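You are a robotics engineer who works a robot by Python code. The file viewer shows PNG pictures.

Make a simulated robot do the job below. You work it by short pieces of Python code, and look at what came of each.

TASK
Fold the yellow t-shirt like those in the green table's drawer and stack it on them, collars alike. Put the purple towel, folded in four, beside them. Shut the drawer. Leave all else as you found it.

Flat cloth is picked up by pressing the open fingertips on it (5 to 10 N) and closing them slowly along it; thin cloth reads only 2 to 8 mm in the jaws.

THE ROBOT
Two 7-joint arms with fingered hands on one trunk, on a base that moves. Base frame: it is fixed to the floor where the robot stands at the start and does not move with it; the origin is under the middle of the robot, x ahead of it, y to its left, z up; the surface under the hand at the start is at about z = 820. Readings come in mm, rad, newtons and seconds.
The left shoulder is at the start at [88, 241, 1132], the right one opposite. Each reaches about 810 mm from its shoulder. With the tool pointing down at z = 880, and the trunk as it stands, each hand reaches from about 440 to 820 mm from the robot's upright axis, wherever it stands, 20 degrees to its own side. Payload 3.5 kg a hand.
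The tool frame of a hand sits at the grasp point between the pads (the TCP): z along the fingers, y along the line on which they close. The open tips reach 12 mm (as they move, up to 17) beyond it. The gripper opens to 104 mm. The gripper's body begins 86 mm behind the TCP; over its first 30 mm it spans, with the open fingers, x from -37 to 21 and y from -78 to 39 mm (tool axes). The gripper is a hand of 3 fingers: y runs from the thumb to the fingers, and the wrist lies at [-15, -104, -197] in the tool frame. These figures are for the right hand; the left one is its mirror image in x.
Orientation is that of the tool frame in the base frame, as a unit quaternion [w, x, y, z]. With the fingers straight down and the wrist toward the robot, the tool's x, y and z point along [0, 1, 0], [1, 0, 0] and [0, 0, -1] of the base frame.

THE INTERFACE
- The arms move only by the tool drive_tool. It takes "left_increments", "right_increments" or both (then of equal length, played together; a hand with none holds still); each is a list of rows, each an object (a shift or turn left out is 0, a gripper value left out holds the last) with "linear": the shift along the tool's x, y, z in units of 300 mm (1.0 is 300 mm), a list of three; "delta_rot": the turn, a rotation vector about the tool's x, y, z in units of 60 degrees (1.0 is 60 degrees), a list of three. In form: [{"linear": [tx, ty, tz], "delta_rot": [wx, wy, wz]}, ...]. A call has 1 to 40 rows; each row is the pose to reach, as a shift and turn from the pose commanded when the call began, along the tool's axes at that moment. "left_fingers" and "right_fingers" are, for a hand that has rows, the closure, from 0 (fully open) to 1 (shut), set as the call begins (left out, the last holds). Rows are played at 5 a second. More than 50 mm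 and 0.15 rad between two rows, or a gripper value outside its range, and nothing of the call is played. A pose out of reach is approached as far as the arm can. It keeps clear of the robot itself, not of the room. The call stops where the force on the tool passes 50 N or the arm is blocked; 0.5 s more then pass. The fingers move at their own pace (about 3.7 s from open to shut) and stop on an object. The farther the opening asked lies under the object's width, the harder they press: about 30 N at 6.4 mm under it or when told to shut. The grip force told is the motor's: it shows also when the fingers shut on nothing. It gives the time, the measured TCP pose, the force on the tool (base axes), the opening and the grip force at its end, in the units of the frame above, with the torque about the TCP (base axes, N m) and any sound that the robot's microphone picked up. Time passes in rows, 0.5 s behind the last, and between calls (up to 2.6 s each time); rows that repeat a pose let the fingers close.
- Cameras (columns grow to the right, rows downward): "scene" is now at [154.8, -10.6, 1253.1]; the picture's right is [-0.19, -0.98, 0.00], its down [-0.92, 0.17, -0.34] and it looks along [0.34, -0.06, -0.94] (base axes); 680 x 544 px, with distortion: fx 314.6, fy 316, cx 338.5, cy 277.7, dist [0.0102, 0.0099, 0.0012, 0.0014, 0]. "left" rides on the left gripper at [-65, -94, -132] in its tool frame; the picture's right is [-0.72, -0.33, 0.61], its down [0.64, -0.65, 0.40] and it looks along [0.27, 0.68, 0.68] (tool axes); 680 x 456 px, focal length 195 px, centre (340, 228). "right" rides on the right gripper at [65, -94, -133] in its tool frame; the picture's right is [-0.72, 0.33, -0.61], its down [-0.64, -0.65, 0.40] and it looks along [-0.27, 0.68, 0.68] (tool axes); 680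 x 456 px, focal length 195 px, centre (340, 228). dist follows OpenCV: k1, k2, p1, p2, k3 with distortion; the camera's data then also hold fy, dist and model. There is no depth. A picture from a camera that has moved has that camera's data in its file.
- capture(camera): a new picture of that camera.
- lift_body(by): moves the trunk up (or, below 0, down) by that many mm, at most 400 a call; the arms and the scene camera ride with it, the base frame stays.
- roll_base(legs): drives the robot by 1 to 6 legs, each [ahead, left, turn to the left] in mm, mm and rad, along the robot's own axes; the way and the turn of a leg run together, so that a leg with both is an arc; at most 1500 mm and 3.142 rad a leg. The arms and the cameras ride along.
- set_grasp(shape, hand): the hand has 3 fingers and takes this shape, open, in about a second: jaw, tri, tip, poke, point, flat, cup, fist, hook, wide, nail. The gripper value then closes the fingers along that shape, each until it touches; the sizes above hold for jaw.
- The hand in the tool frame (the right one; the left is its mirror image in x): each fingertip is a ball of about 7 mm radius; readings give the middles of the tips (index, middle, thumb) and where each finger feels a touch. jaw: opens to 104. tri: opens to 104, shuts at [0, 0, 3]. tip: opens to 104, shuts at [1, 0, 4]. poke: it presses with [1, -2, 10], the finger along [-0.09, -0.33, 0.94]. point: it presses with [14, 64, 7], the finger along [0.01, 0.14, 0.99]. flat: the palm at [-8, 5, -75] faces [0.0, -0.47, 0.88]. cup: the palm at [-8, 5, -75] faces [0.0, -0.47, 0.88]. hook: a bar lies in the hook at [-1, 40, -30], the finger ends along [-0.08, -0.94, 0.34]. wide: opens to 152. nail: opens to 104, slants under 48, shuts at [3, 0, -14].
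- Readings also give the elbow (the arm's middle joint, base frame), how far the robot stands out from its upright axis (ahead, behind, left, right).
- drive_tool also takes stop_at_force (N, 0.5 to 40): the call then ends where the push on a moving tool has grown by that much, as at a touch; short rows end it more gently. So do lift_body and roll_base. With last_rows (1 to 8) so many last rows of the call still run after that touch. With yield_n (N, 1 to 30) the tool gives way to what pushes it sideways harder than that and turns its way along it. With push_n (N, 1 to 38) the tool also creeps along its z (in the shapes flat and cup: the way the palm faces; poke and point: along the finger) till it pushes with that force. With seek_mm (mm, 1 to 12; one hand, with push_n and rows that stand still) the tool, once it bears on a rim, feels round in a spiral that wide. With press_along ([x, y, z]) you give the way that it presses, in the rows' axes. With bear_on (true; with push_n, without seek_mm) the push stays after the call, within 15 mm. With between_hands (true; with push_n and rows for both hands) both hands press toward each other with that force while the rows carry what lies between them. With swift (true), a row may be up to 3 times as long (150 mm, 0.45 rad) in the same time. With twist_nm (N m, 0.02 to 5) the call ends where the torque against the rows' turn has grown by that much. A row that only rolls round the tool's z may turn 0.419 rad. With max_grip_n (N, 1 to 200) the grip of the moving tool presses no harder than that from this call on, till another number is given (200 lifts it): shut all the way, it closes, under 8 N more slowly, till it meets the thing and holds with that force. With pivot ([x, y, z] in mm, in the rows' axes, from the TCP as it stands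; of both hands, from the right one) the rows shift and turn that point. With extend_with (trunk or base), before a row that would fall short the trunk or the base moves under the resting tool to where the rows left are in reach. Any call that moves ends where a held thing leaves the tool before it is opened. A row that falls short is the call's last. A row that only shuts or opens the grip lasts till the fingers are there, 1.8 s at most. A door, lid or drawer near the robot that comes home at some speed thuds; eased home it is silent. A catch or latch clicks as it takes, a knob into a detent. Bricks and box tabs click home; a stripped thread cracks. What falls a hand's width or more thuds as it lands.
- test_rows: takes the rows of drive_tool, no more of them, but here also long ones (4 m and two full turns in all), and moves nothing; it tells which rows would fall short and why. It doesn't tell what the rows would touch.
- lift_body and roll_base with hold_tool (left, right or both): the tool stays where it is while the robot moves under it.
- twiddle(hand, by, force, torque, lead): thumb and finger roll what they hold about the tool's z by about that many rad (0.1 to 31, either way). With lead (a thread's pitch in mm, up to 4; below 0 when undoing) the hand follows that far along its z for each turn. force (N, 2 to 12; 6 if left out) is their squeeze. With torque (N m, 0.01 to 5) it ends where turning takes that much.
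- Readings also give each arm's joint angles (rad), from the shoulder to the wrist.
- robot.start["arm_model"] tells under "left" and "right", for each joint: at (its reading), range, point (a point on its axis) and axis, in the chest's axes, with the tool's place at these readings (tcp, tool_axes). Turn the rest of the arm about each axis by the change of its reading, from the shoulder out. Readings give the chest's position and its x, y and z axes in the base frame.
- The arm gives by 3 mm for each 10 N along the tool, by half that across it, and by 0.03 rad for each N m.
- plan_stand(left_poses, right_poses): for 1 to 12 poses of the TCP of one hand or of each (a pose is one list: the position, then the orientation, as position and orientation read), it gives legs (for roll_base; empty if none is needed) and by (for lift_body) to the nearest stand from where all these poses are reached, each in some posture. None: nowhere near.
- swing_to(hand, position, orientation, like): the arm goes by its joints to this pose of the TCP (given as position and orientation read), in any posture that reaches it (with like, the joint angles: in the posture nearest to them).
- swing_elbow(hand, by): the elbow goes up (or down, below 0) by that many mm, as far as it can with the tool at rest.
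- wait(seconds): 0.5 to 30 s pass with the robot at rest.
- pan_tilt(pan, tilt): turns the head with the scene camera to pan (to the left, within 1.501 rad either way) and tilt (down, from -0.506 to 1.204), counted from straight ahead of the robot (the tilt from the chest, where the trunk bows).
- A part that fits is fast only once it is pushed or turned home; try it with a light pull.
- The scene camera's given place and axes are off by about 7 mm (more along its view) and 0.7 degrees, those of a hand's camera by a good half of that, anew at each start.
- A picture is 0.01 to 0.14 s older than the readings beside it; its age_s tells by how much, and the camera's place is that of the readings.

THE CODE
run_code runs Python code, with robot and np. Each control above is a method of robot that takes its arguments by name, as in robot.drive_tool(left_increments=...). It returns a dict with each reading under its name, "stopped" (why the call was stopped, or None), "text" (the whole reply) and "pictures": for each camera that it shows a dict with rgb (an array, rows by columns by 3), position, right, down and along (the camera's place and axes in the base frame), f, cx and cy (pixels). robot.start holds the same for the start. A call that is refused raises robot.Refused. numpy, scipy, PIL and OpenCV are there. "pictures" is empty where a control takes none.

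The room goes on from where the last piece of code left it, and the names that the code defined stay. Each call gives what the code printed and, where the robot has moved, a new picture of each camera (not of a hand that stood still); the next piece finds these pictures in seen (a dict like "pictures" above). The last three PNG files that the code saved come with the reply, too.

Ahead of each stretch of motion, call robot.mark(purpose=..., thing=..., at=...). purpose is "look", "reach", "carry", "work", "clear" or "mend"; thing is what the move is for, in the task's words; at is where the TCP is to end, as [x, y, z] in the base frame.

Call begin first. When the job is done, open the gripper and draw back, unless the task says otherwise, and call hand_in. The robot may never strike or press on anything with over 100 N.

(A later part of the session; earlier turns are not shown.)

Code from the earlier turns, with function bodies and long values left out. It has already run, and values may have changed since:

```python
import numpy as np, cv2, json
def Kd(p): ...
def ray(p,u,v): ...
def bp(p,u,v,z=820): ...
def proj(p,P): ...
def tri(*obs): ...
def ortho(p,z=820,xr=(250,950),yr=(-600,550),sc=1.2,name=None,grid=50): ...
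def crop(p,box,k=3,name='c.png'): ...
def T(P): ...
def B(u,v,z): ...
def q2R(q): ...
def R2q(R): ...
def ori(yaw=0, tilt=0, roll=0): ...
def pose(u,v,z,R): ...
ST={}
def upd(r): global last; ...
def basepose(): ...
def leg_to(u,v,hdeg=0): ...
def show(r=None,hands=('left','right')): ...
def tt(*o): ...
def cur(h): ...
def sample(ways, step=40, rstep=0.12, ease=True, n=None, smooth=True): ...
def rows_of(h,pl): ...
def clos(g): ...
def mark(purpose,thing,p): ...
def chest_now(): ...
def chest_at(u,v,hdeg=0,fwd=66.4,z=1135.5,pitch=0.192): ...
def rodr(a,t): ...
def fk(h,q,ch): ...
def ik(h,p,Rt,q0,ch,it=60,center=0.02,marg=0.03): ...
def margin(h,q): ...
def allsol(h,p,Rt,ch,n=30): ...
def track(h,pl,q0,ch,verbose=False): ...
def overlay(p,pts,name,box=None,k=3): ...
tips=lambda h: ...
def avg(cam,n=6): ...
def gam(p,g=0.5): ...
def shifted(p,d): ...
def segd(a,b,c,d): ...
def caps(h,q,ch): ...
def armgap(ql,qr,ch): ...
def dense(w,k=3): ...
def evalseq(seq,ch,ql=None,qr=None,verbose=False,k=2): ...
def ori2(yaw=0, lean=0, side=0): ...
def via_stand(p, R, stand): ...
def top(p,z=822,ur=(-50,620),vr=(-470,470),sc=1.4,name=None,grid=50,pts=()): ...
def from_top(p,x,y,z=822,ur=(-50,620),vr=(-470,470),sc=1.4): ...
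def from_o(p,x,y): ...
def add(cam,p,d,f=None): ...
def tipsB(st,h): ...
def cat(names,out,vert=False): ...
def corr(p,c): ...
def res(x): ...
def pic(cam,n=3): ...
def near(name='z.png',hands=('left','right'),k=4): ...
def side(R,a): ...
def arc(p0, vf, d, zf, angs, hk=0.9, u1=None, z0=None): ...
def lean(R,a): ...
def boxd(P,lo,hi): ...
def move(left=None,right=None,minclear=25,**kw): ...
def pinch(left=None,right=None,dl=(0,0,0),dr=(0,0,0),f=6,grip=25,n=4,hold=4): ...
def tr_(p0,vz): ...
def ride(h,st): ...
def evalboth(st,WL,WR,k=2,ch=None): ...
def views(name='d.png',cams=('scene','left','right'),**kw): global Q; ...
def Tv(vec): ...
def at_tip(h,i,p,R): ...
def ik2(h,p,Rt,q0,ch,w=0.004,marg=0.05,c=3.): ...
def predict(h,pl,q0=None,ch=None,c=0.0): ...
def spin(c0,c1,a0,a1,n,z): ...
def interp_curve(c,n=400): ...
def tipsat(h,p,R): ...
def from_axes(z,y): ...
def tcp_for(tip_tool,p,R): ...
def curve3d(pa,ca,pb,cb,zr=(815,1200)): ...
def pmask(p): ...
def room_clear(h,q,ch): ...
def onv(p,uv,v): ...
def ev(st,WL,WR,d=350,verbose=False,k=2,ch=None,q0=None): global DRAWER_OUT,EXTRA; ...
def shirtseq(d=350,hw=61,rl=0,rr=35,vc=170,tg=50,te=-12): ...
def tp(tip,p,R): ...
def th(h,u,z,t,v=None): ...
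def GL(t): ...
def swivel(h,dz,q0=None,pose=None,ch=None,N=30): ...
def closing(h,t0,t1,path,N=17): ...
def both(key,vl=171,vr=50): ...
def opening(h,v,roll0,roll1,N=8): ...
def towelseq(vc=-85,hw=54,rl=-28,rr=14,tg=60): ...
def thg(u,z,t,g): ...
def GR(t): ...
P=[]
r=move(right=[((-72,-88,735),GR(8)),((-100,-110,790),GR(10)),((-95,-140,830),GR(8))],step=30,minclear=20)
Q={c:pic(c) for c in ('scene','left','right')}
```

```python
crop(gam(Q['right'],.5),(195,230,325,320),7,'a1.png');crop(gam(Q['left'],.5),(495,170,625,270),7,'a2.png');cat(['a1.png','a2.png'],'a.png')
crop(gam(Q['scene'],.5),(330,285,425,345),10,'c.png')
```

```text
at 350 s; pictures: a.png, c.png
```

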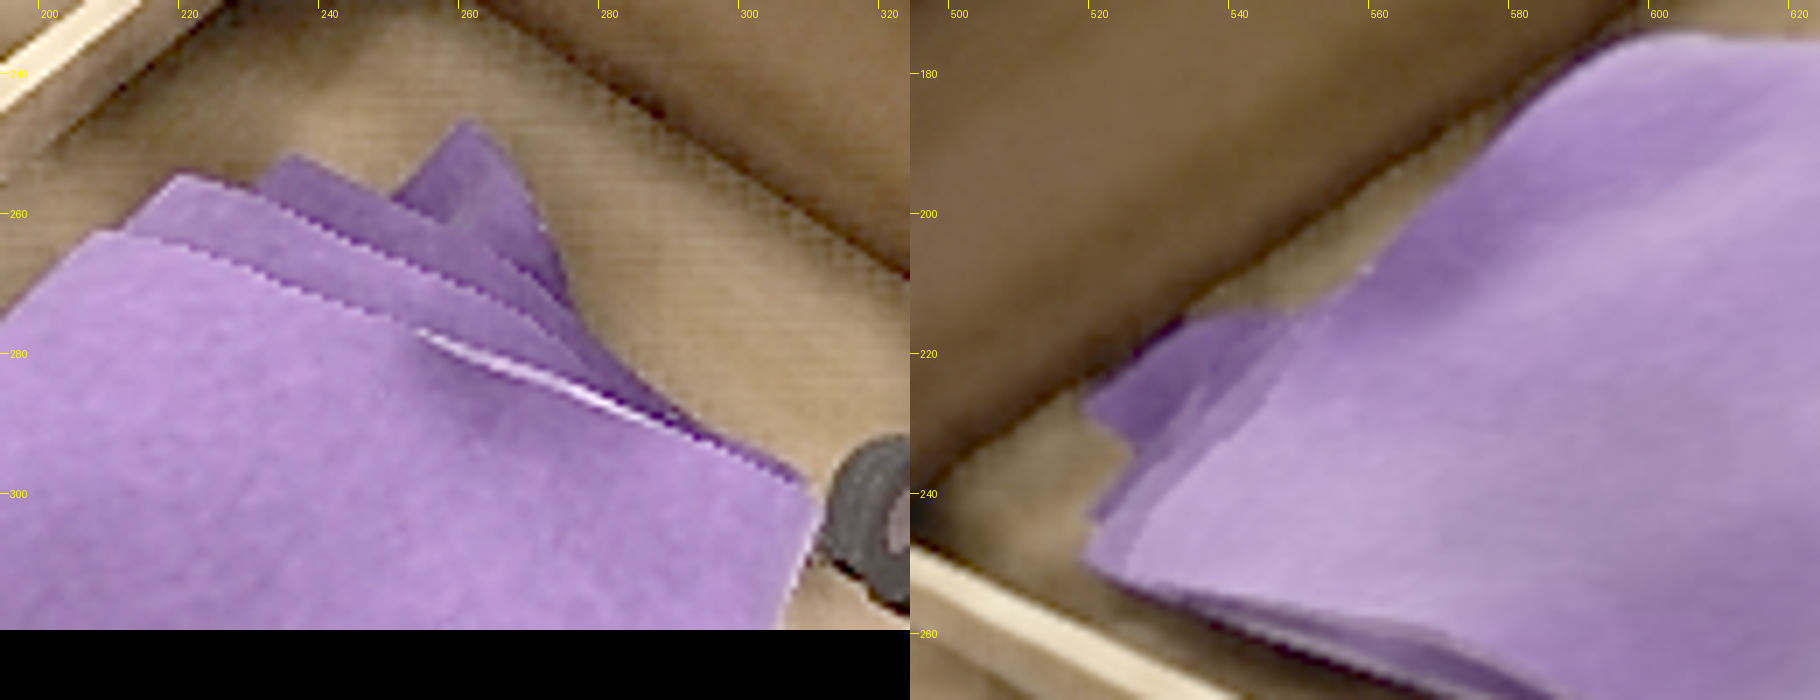

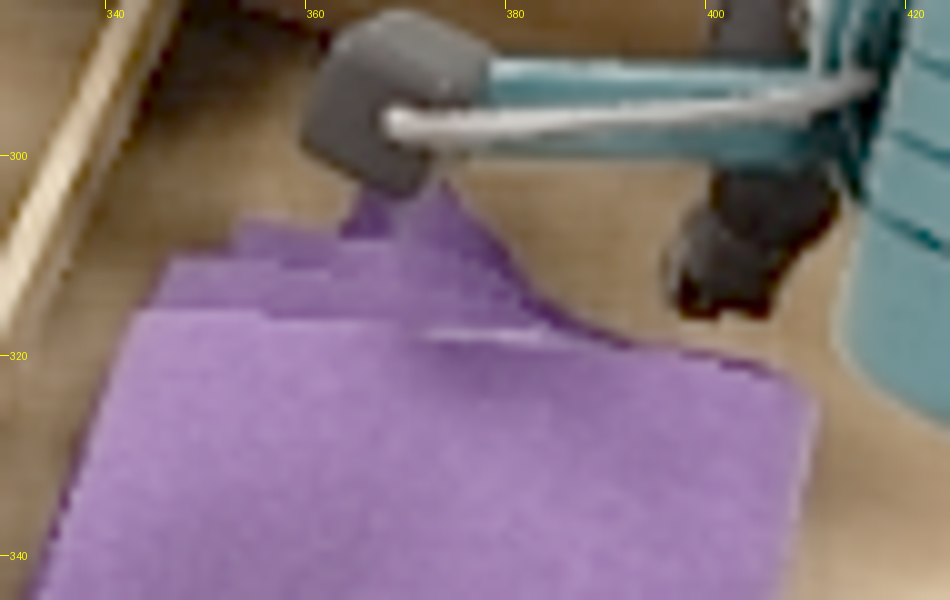

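```python
L_,R_,S_c=Q['left'],Q['right'],Q['scene']
for n,a,b,c in (('L1',(525.5,251),(208,262.5),(343,315.5)),('L2',(519,250),(220,254),(346.5,310)),('L3',(520,243),(236,251.5),(353.5,306.5)),('L4',(519,227.5),(261,246.5),None),('far right',(606,174),(311,301),(410,324.5)),('near left',None,(85,387),(325,370)),('near right',None,(252,434),(396,388))):
    o=[(R_,*b)]+([(S_c,*c)] if c else [])+([(L_,*a)] if a else [])
    print(n,end=' ');tt(*o)
print('ridge',end=' ');tt((L_,538,215),(R_,272,262))
print('edge',end=' ');tt((L_,560,208),(R_,272,285))
print(T(L_['position']),T(R_['position']))
```

```text
L1 [-74.9 -14.6 674.9] [1.1, 2.1, 1.1]
L2 [-52.2 -15.5 668. ] [0.9, 1.6, 0.8]
L3 [-35.7 -28.7 667.6] [0.7, 1.6, 0.9]
L4 [-10.4 -54.  677.3] [0.7, 0.7]
far right [ -59.5 -165.2  697.4] [1.0, 0.4, 0.8]
near left [-214.2  -24.   679.6] [0.1, 0.1]
near right [-199.2 -168.8  674.5] [0.5, 0.5]
ridge [-29.  -82.9 685.8] [1.8, 1.8]
edge [ -62.1 -100.   691.1] [5.0, 5.0]
[-431.    94.1  894.3] [-210.5  -97.   959.6]
at 350 s; pictures: none, as the robot has not moved
```

```python
mark('mend','purple towel',(-36,-25,676))
r=upd(robot.set_grasp(shape='poke',hand='right'));show(r,('right',));print(ST['right_fingertips'])
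PK=np.array([1,-2,10.]);Rk=GR(26)
def pk(u,v,z): return (tp(PK,(u,v,z),Rk),Rk)
W=[((-85,-95,765),GR(20)),pk(-42,-66,712),pk(-23,-63,688)]
move(right=W+[pk(-23,-63,666),pk(-33,-25,666)],test=True)
print([np.round(pk(-23,-63,666)[0]+Tv(Rk.apply(t))) for t in ST['right_fingertips']])
```

```text
t 351.1 stopped None base [-636.7 -205.4   19.6] chest [-283.2, 10.1, 1136.3] trunk [-230.0, 524.0]
  right T [ -95.3 -139.8  830.1] F [-0.4  0.7  0.3] gap 0.0 grip 0.0 elbow [-212.6 -467.9  988. ] q [1.16, 0.61, -1.34, 2.06, 0.27, -1.61, 1.7]
[[1.8, 5.2, 4.3], [-9.3, -4.2, -41.9], [11.3, 1.2, -38.4]]
  predict right clear 41 cam/stack err 0 q [0.99, 0.08, -1.55, 1.06, -0.33, -1.17, 1.99] elbow [-265.6 -324.1  922.6]
TEST 7 rows: every row is in reach
right fingertips at the last pose, as now bent (base frame): [[277.0, -43.0, 675.0], [245.0, -50.0, 710.0], [257.0, -34.0, 713.0]]
[array([-19., -63., 674.]), array([-47., -82., 709.]), array([-42., -61., 712.])]
at 351 s; pictures: scene, right
```

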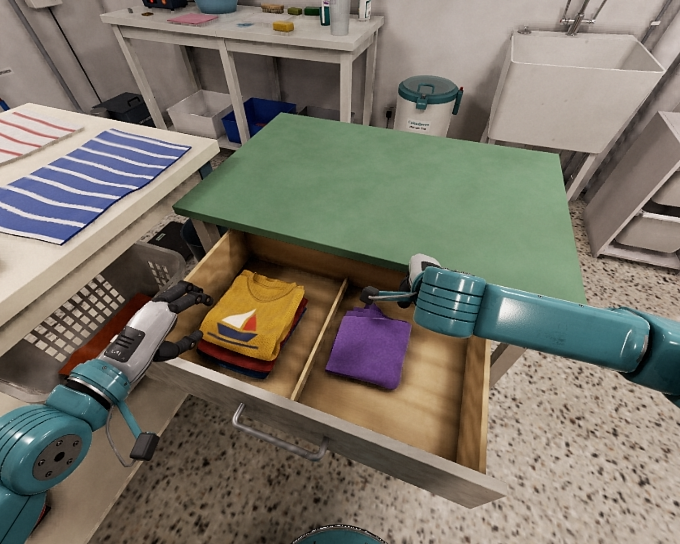

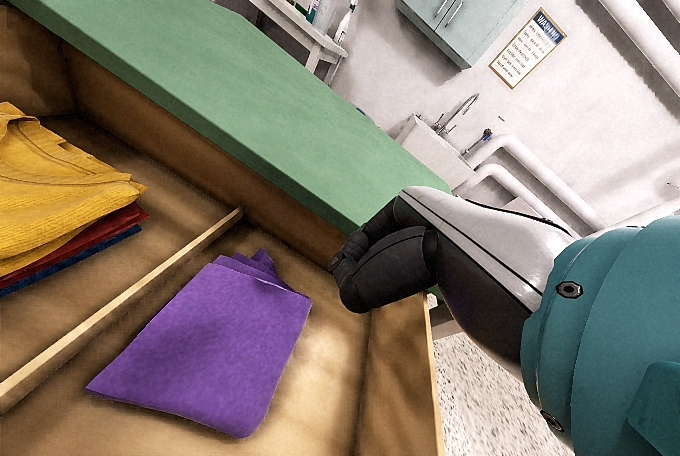

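```python
R_=pic('right');L_=pic('left')
p,R=cur('right');b=B(*p)
def intool(P,pt,x=0):
    o,d=ray(P,*pt);o=R.inv().apply(o-b);d=R.inv().apply(d);return o+d*(x-o[0])/d[0]
for pt in ((340,290),(343,305),(355,313),(372,309),(400,300),(329,268),(403,188),(440,190),(500,212)): print(pt,intool(R_,pt,3))
crop(gam(R_,.5),(300,170,470,330),5,'a1.png');crop(gam(L_,.6),(470,30,640,190),5,'a2.png');cat(['a1.png','a2.png'],'a.png')
```

```text
(340, 290) [  3.  -30.2 -24. ]
(343, 305) [  3.  -43.1 -33.8]
(355, 313) [  3.  -49.9 -47.9]
(372, 309) [  3.  -49.2 -60.6]
(400, 300) [  3.  -47.1 -77.6]
(329, 268) [3.  0.1 8.6]
(403, 188) [  3.   65.5 -65.2]
(440, 190) [  3.   27.6 -98.7]
(500, 212) [   3.   -14.9 -123.1]
at 351 s; pictures: a.png
```

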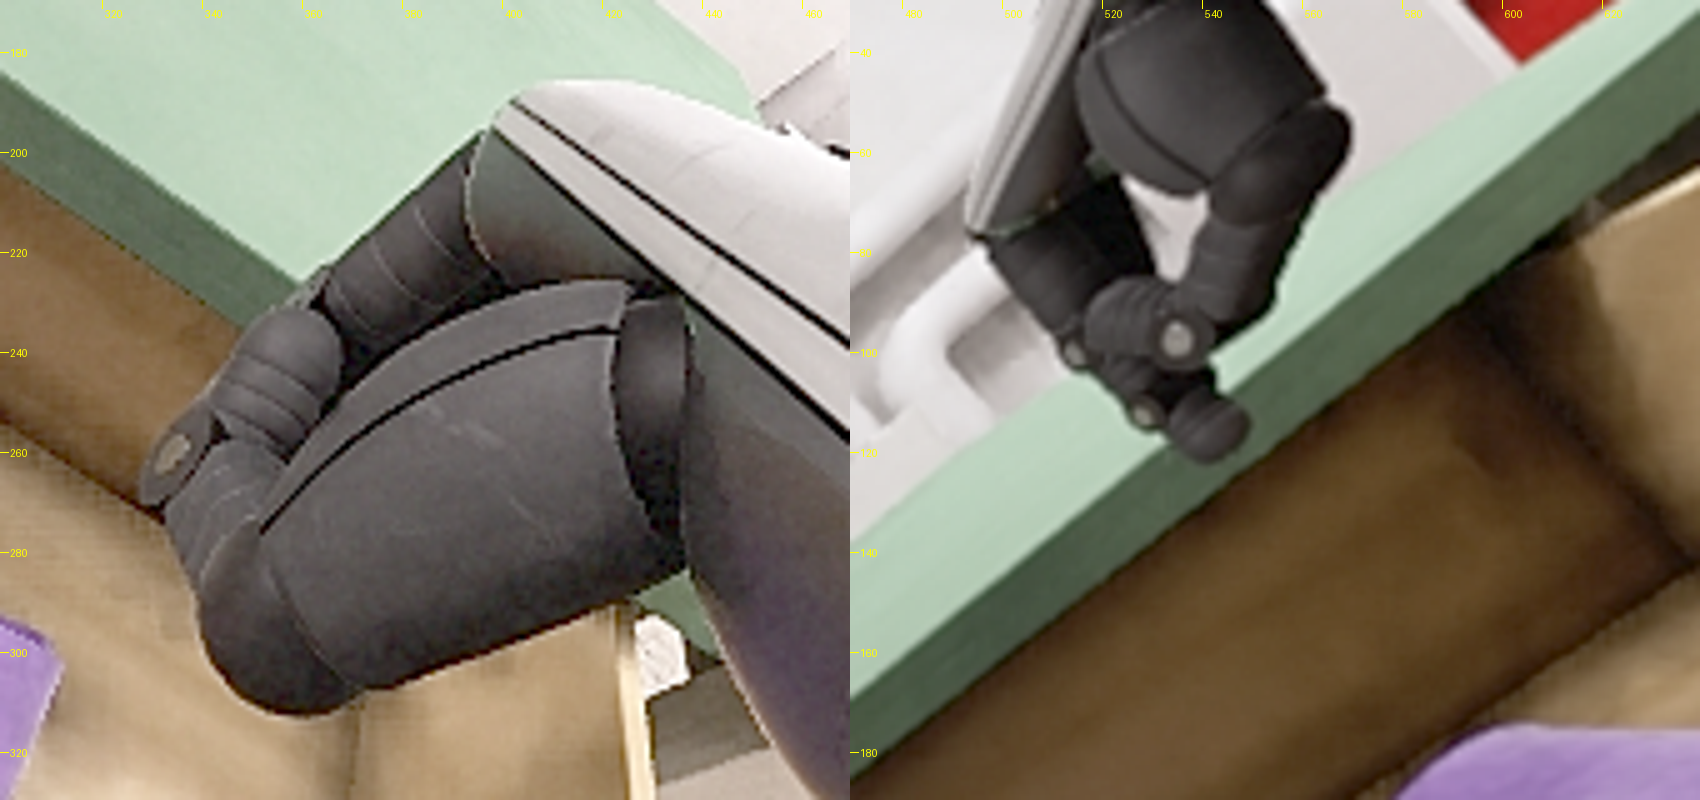

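```python
PK=np.array([1.8,5.2,4.3]);Rk=GR(18)
r=move(right=[((-88,-100,770),GR(15)),pk(-52,-72,722),pk(-25,-64,700),pk(-22,-63,688)],step=28,minclear=20)
r=move(right=[pk(-22,-63,668)],stop_at_force=3,step=6,minclear=20)
print(tipsat('right',*cur('right'))[0])
Q={c:pic(c) for c in ('scene','left','right')}
crop(gam(Q['right'],.5),(200,190,400,370),4,'a1.png');crop(gam(Q['left'],.5),(480,140,680,320),4,'a2.png');cat(['a1.png','a2.png'],'a.png')
```

```text
t 353.3 stopped None base [-636.7 -205.4   19.6] chest [-283.1, 10.1, 1136.1] trunk [-230.0, 524.0]
  right T [-28.2 -66.1 690. ] F [-0.5  1.2  0.4] gap 0.0 grip 0.1 elbow [-238.6 -371.7  939. ] q [1.05, 0.26, -1.52, 1.29, -0.1, -1.18, 1.88]
  extra {"right joints allow a turn about the tool's z of": [1.222, -2.443]}
t 354.6 stopped None base [-636.7 -205.4   19.6] chest [-283.2, 10.1, 1136.2] trunk [-230.0, 524.0]
  right T [-28.2 -65.2 670.7] F [0.1 1.  2. ] gap 0.0 grip 0.1 elbow [-245.6 -364.8  932. ] q [1.03, 0.23, -1.53, 1.22, -0.14, -1.12, 1.91]
  extra {"right joints allow a turn about the tool's z of": [1.222, -2.269]}
[-26.3 -62.9 668.3]
at 355 s; pictures: scene, right, a.png
```

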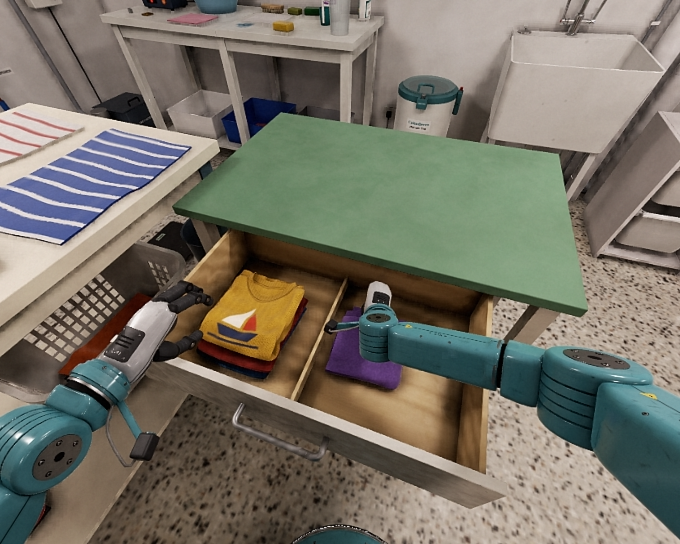

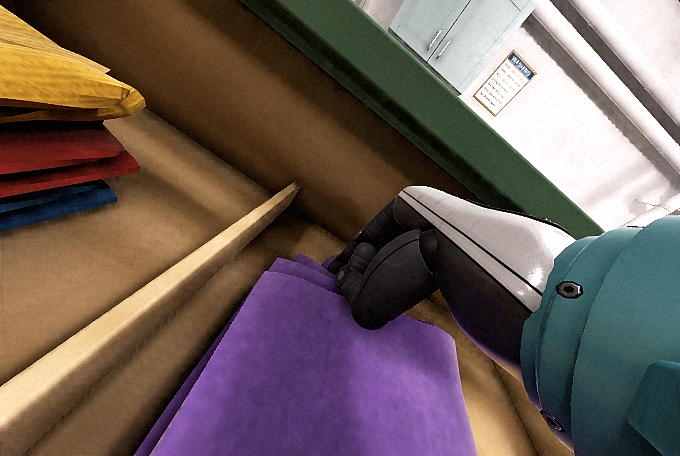

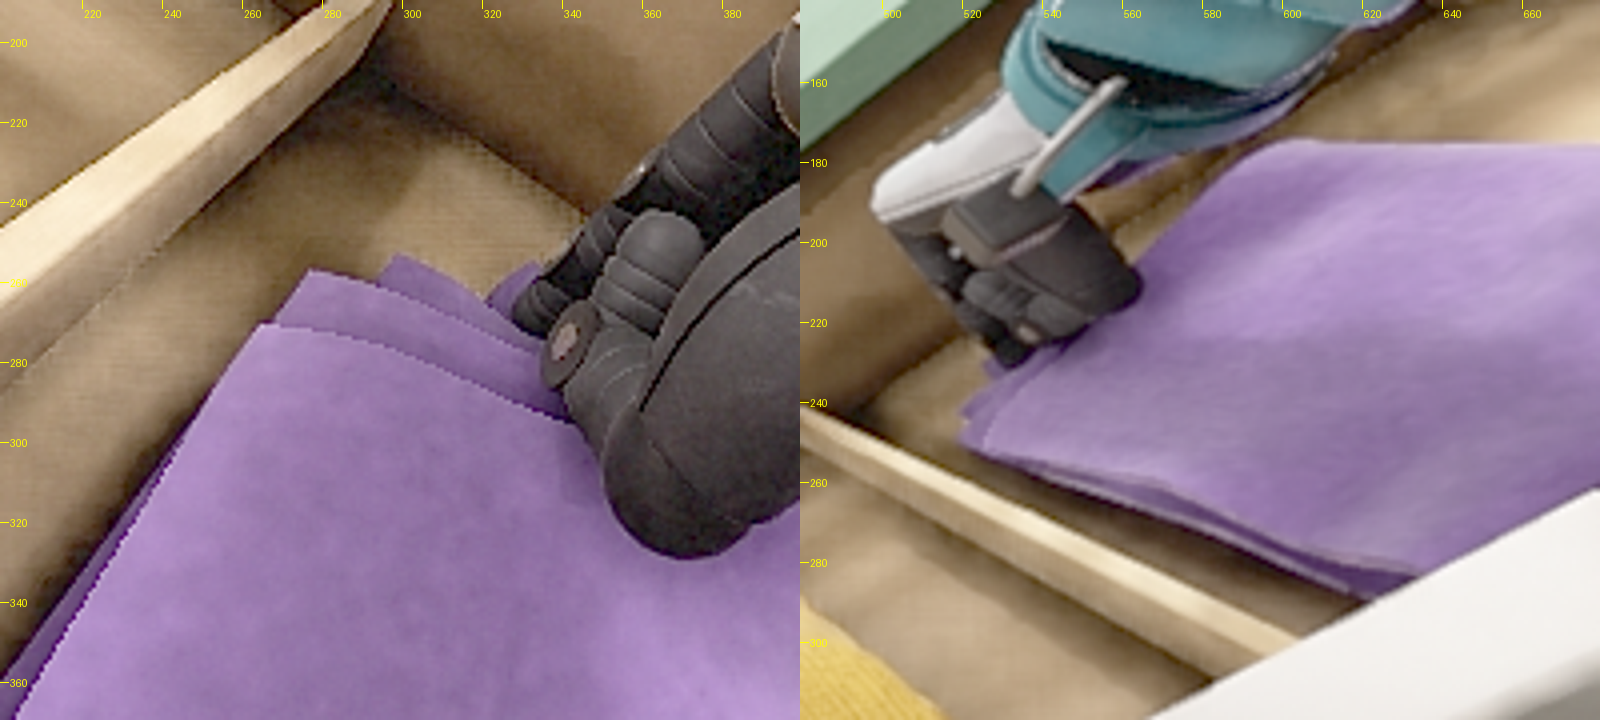

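```python
p=cur('right')[0]
r=move(right=[(p+[0,2,-1.3],None),(p+[0,20,-1.3],None),(p+[-2,36,-1.3],None)],step=7,minclear=15)
print(tipsat('right',*cur('right'))[0])
Q={c:pic(c) for c in ('scene','left','right')}
crop(gam(Q['right'],.5),(200,190,480,456),3,'a1.png');crop(gam(Q['left'],.5),(480,140,680,320),4,'a2.png');cat(['a1.png','a2.png'],'a.png')
```

```text
t 356.4 stopped None base [-636.7 -205.4   19.6] chest [-283.3, 10.1, 1136.1] trunk [-230.0, 524.0]
  right T [-29.5 -29.7 670. ] F [-0.4 -0.4  3.2] gap 0.0 grip 0.1 elbow [-255.2 -326.7  932. ] q [1.03, 0.1, -1.51, 1.06, -0.14, -1.09, 1.89]
  extra {"right joints allow a turn about the tool's z of": [0.873, -2.094]}
[-27.5 -27.4 667.6]
at 356 s; pictures: scene, right, a.png
```

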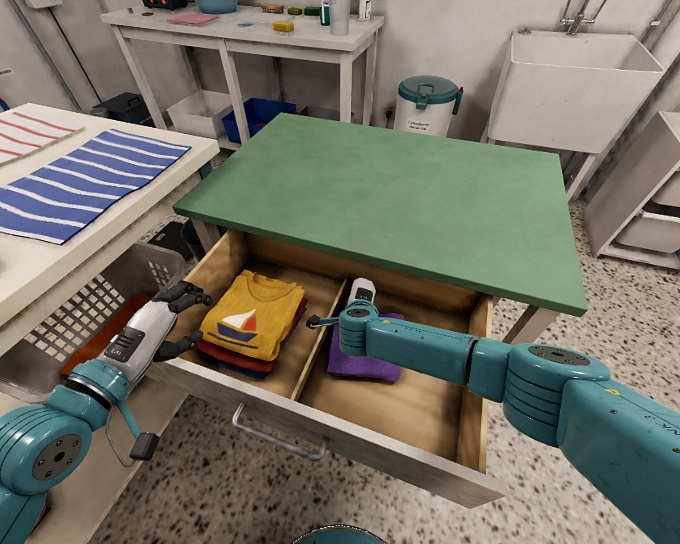

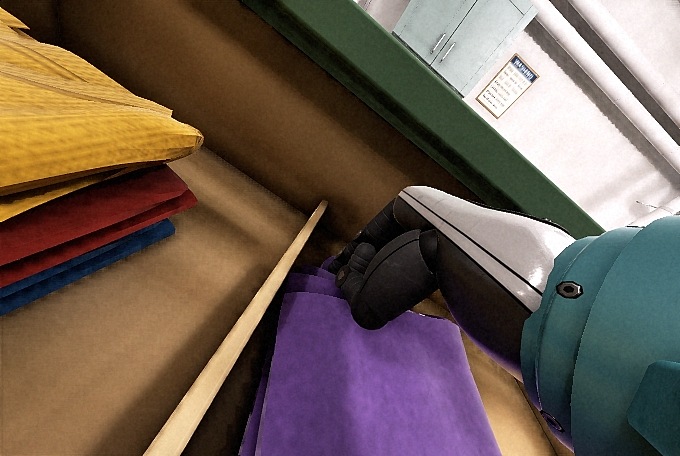

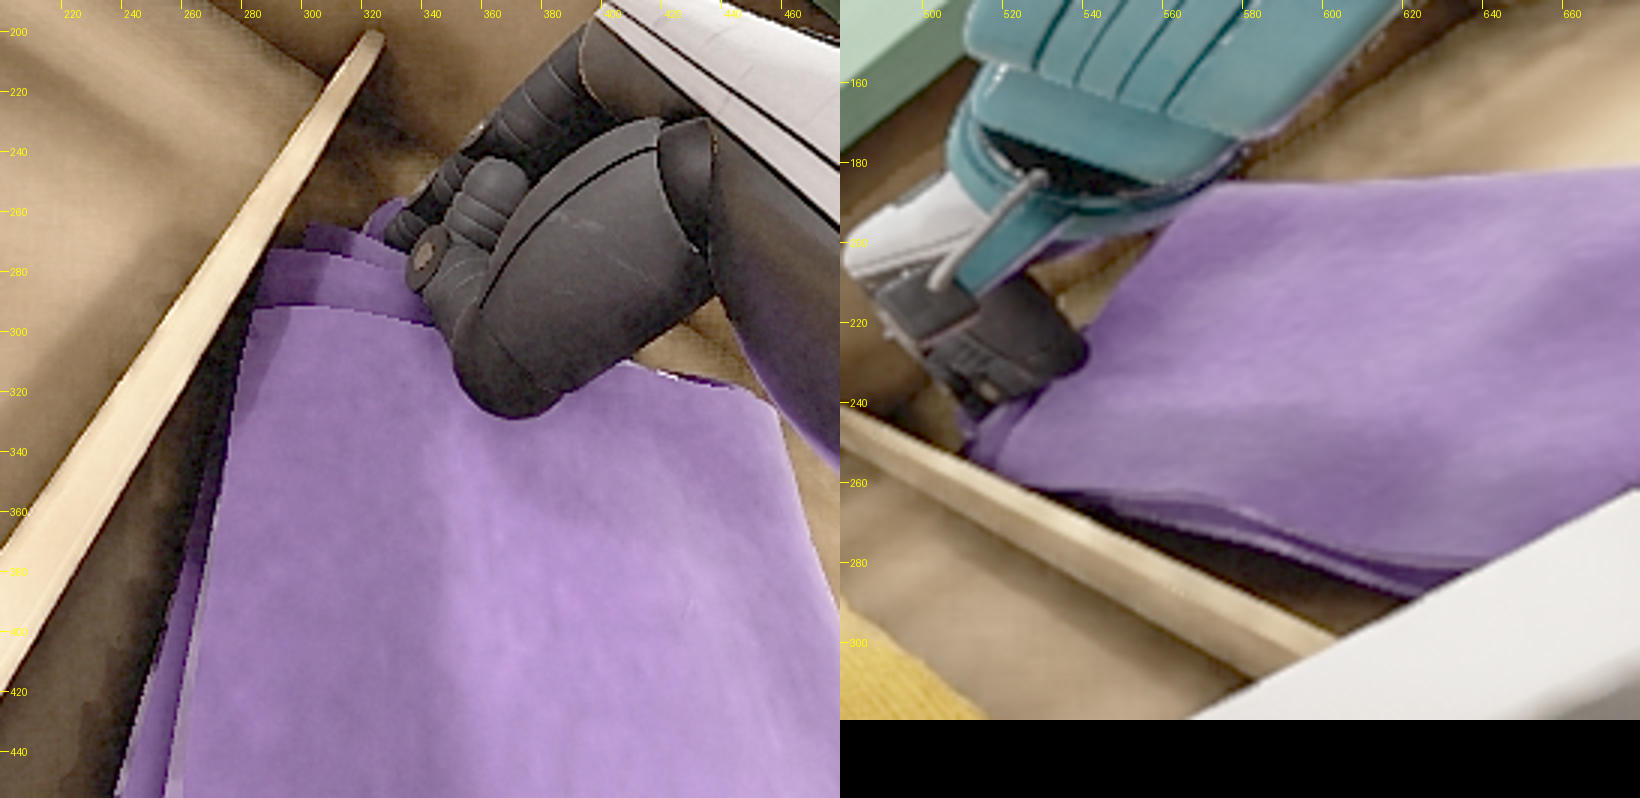

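```python
for c in Q: top(gam(Q[c],.55),z=668,ur=(-250,30),vr=(-220,40),sc=2.5,name=c+'_.png',grid=20)
cat([c+'_.png' for c in Q],'a.png')
L_,R_,S_c=Q['left'],Q['right'],Q['scene']
for n,b,z in (('L1',(283,293),673),('L2',(289,273),667),('L3',(302,264),665),('L4',(333,256),664)): print(n,T(bp(R_,*b,z)))
```

```text
L1 [-83.2   1.6 673. ]
L2 [-61.3   4.2 667. ]
L3 [-43.9  -1.4 665. ]
L4 [-10.1 -25.1 664. ]
at 356 s; pictures: a.png
```

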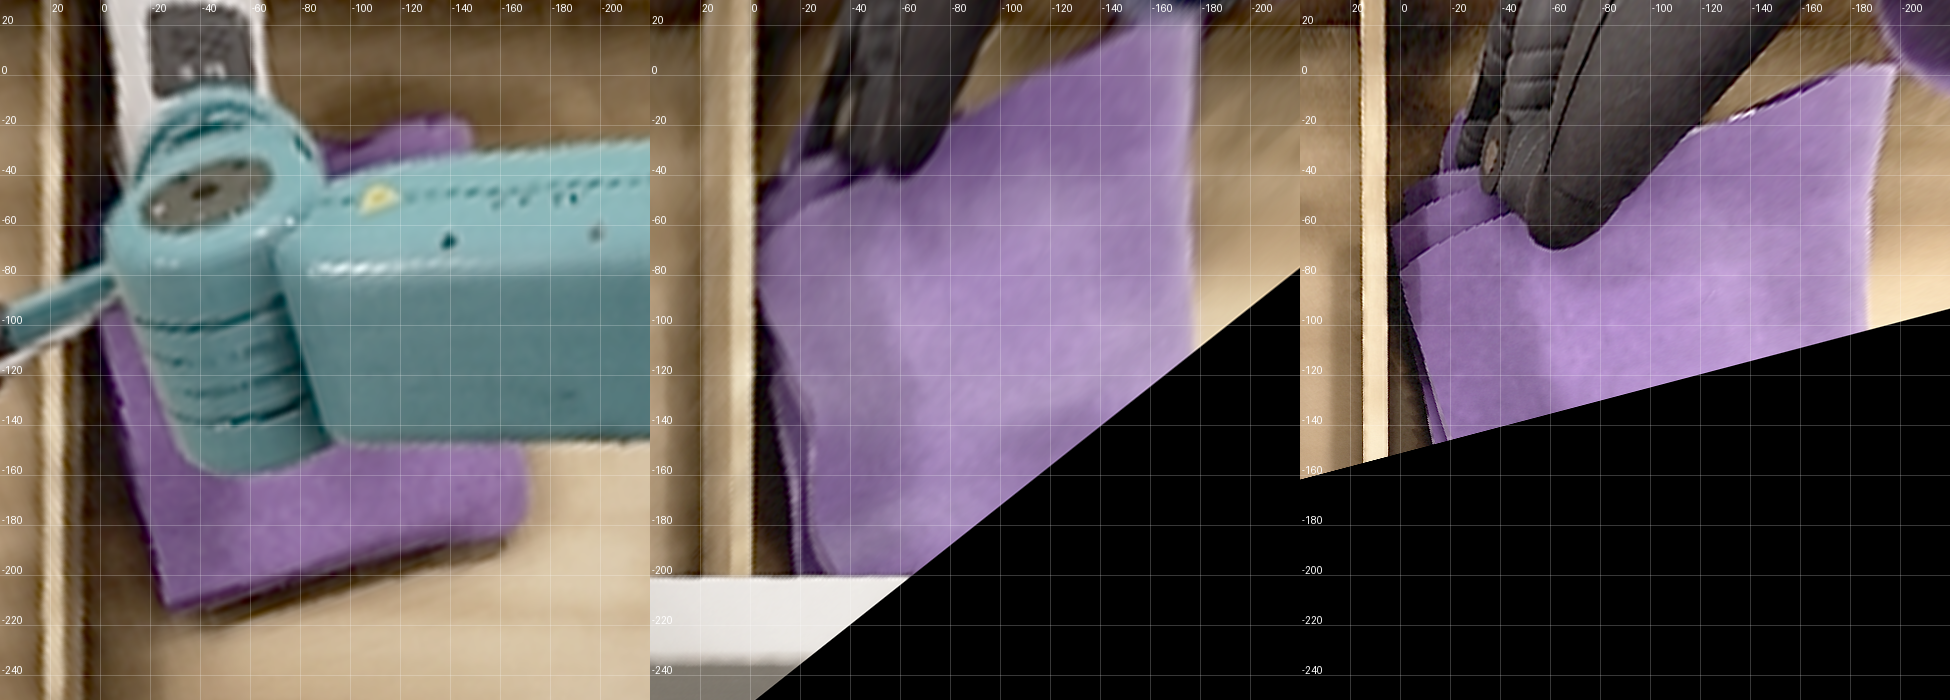

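```python
mark('mend','purple towel',(-185,-42,672))
Rb_=ori(0,-20,22)
def pk2(u,v,z): return (tp(PK,(u,v,z),Rb_),Rb_)
p=cur('right')[0]
W=[(p+[-2,0,28],None),((-90,-40,745),ori(0,8,14)),((-170,-44,745),ori(0,-10,20)),pk2(-222,-42,720),pk2(-228,-42,690)]
move(right=W+[pk2(-228,-42,670),pk2(-185,-42,670)],test=True)
_=ev(tuple(basepose()),[cur('left')]*8,[cur('right')]+W+[pk2(-228,-42,670),pk2(-185,-42,670)],d=340,ch=chest_now(),q0={h:ST[h+'_joint angles'] for h in ('left','right')})
```

```text
predict right clear 41 wrist/front err 0 q [0.89, 0.35, -1.31, 1.61, 0.44, -1.2, 1.77] elbow [-261.1 -408.6  913. ]
TEST 11 rows: every row is in reach
right fingertips at the last pose, as now bent (base frame): [[122.0, 0.0, 672.0], [121.0, -30.0, 713.0], [127.0, -16.0, 713.0]]
Traceback (most recent call last):
  File "code175", line 8, in <module>
    _=ev(tuple(basepose()),[cur('left')]*8,[cur('right')]+W+[pk2(-228,-42,670),pk2(-185,-42,670)],d=340,ch=chest_now(),q0={h:ST[h+'_joint angles'] for h in ('left','right')})
  File "code108", line 19, in ev
    for p,R in dense(W,k):
               ~~~~~^^^^^
  File "code24", line 16, in dense
    sl=Slerp([0,1],Rot.concatenate([Ra,Rb]))
                   ~~~~~~~~~~~~~~~^^^^^^^^^
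TypeError: input must contain Rotation objects only
at 356 s; pictures: scene
```

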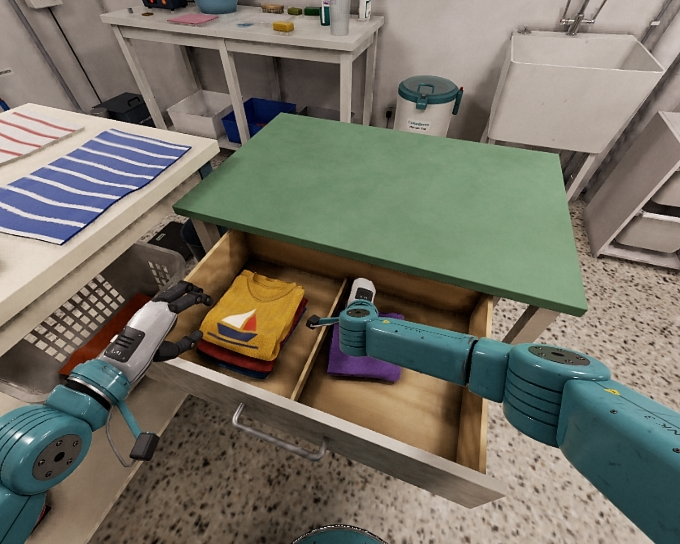

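```python
r=move(right=W,step=28,minclear=20)
Q={c:pic(c) for c in ('scene','left','right')}
for c in Q: top(gam(Q[c],.55),z=668,ur=(-250,30),vr=(-220,40),sc=2.5,name=c+'_.png',grid=20)
cat([c+'_.png' for c in Q],'a.png')
print(tipsat('right',*cur('right'))[0])
```

```text
t 359.2 stopped None base [-636.7 -205.4   19.6] chest [-283.1, 10.2, 1136.2] trunk [-230.0, 524.0]
  right T [-232.7  -45.2  693.2] F [-1. -1.  0.] gap 0.0 grip 0.0 elbow [-265.6 -412.4  909. ] q [0.87, 0.36, -1.35, 1.78, 0.39, -1.32, 1.88]
  extra {"right joints allow a turn about the tool's z of": [2.269, -3.316]}
[-232.5  -42.3  690.6]
at 359 s; pictures: scene, right, a.png
```

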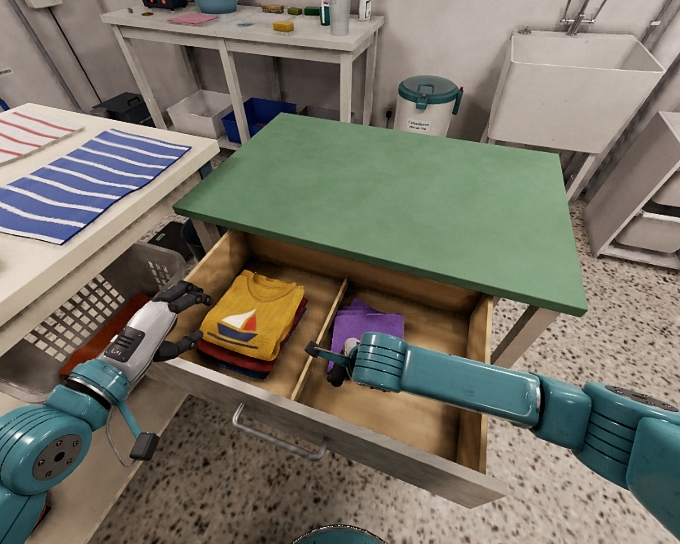

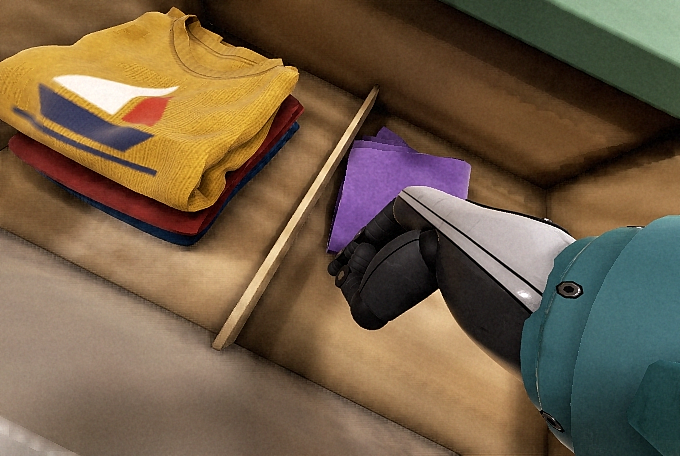

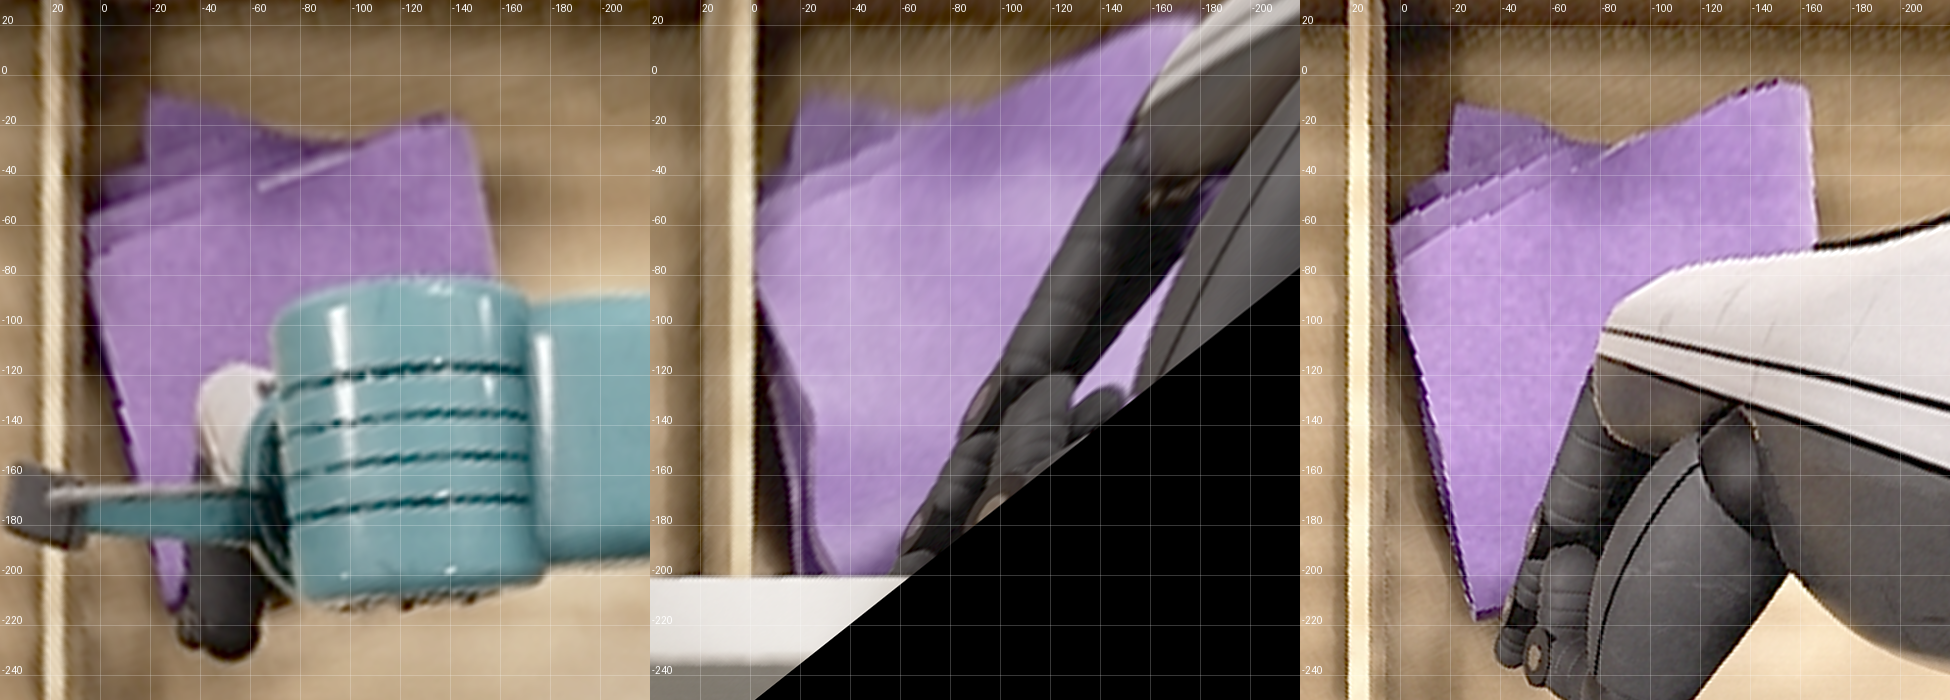

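```python
r=move(right=[pk2(-228,-42,673),pk2(-215,-42,670),pk2(-194,-42,670)],step=9,minclear=20)
Q={c:pic(c) for c in ('scene','left','right')}
for c in Q: top(gam(Q[c],.55),z=668,ur=(-250,30),vr=(-220,40),sc=2.5,name=c+'_.png',grid=20)
cat([c+'_.png' for c in Q],'a.png')
print(tipsat('right',*cur('right'))[0])
```

```text
predict right clear 39 wrist/front err 0 q [0.89, 0.35, -1.33, 1.64, 0.43, -1.21, 1.8] elbow [-261.9 -409.6  912.3]
t 361.0 stopped None base [-636.7 -205.4   19.6] chest [-283.2, 10.1, 1136.2] trunk [-230.0, 524.0]
  right T [-196.4  -45.2  675.4] F [-1.7 -1.1  0.4] gap 0.0 grip 0.0 elbow [-262.2 -410.   912. ] q [0.89, 0.35, -1.32, 1.64, 0.42, -1.21, 1.8]
  extra {"right joints allow a turn about the tool's z of": [1.745, -2.443]}
[-197.2  -42.   673.3]
at 361 s; pictures: scene, right, a.png
```

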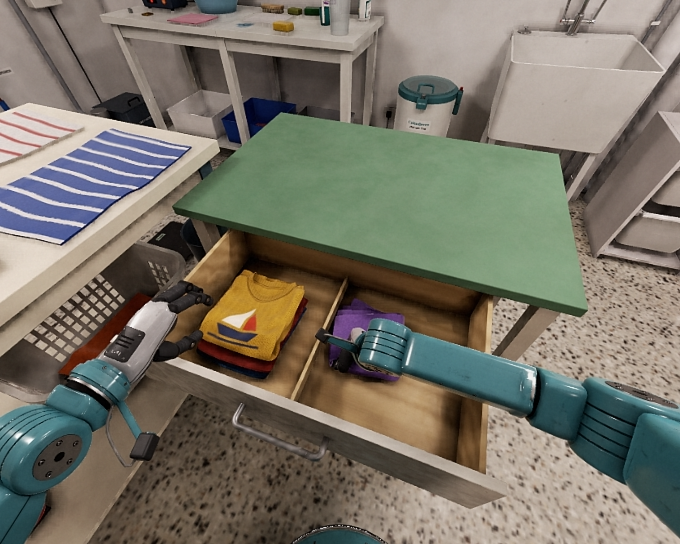

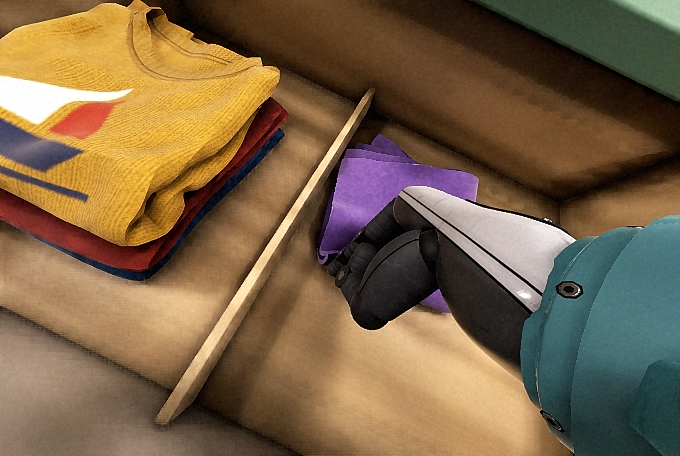

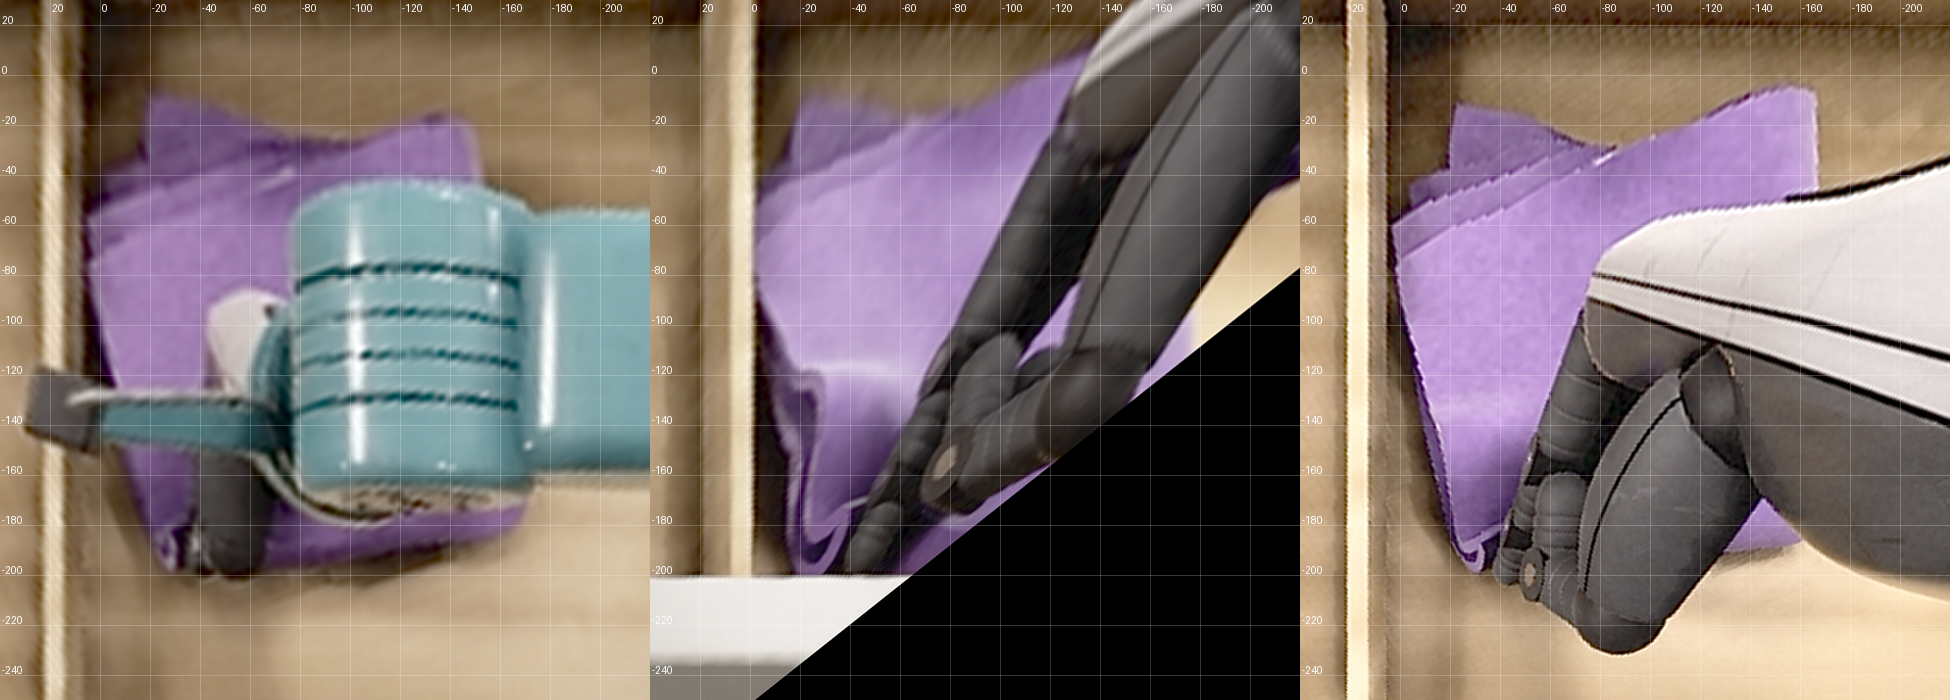

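```python
mark('mend','purple towel',(-114,-140,672))
W=[pk2(-208,-42,682),pk2(-208,-48,715),((-170,-90,765),ori(35,-5,10)),((-130,-125,775),ori(75,6,3))]
r=move(right=W,step=30,rstep=.13,minclear=15)
r=upd(robot.set_grasp(shape='jaw',hand='right'));show(r,('right',))
Q={c:pic(c) for c in ('scene','left','right')}
for c in Q: top(gam(Q[c],.55),z=672,ur=(-250,30),vr=(-220,40),sc=2.5,name=c+'_.png',grid=20)
cat([c+'_.png' for c in Q],'a.png')
```

```text
t 364.6 stopped None base [-636.7 -205.4   19.6] chest [-282.9, 10.2, 1135.7] trunk [-230.0, 524.0]
  right T [-130.5 -124.1  775.5] F [-1.2 -0.   0. ] gap 0.0 grip 0.3 elbow [-203.1 -511.4 1039. ] q [1.36, 0.78, -1.62, 1.81, 1.14, -0.57, 0.17]
  extra {"right joints allow a turn about the tool's z of": [2.793, 0.0]}
t 365.5 stopped None base [-636.7 -205.4   19.6] chest [-282.9, 10.1, 1135.7] trunk [-230.0, 524.0]
  right T [-130.5 -124.2  775.5] F [-0.9  0.2  0. ] gap 92.1 grip 0.0 elbow [-203.1 -511.4 1039. ] q [1.36, 0.78, -1.62, 1.81, 1.14, -0.57, 0.17]
at 367 s; pictures: scene, right, a.png
```

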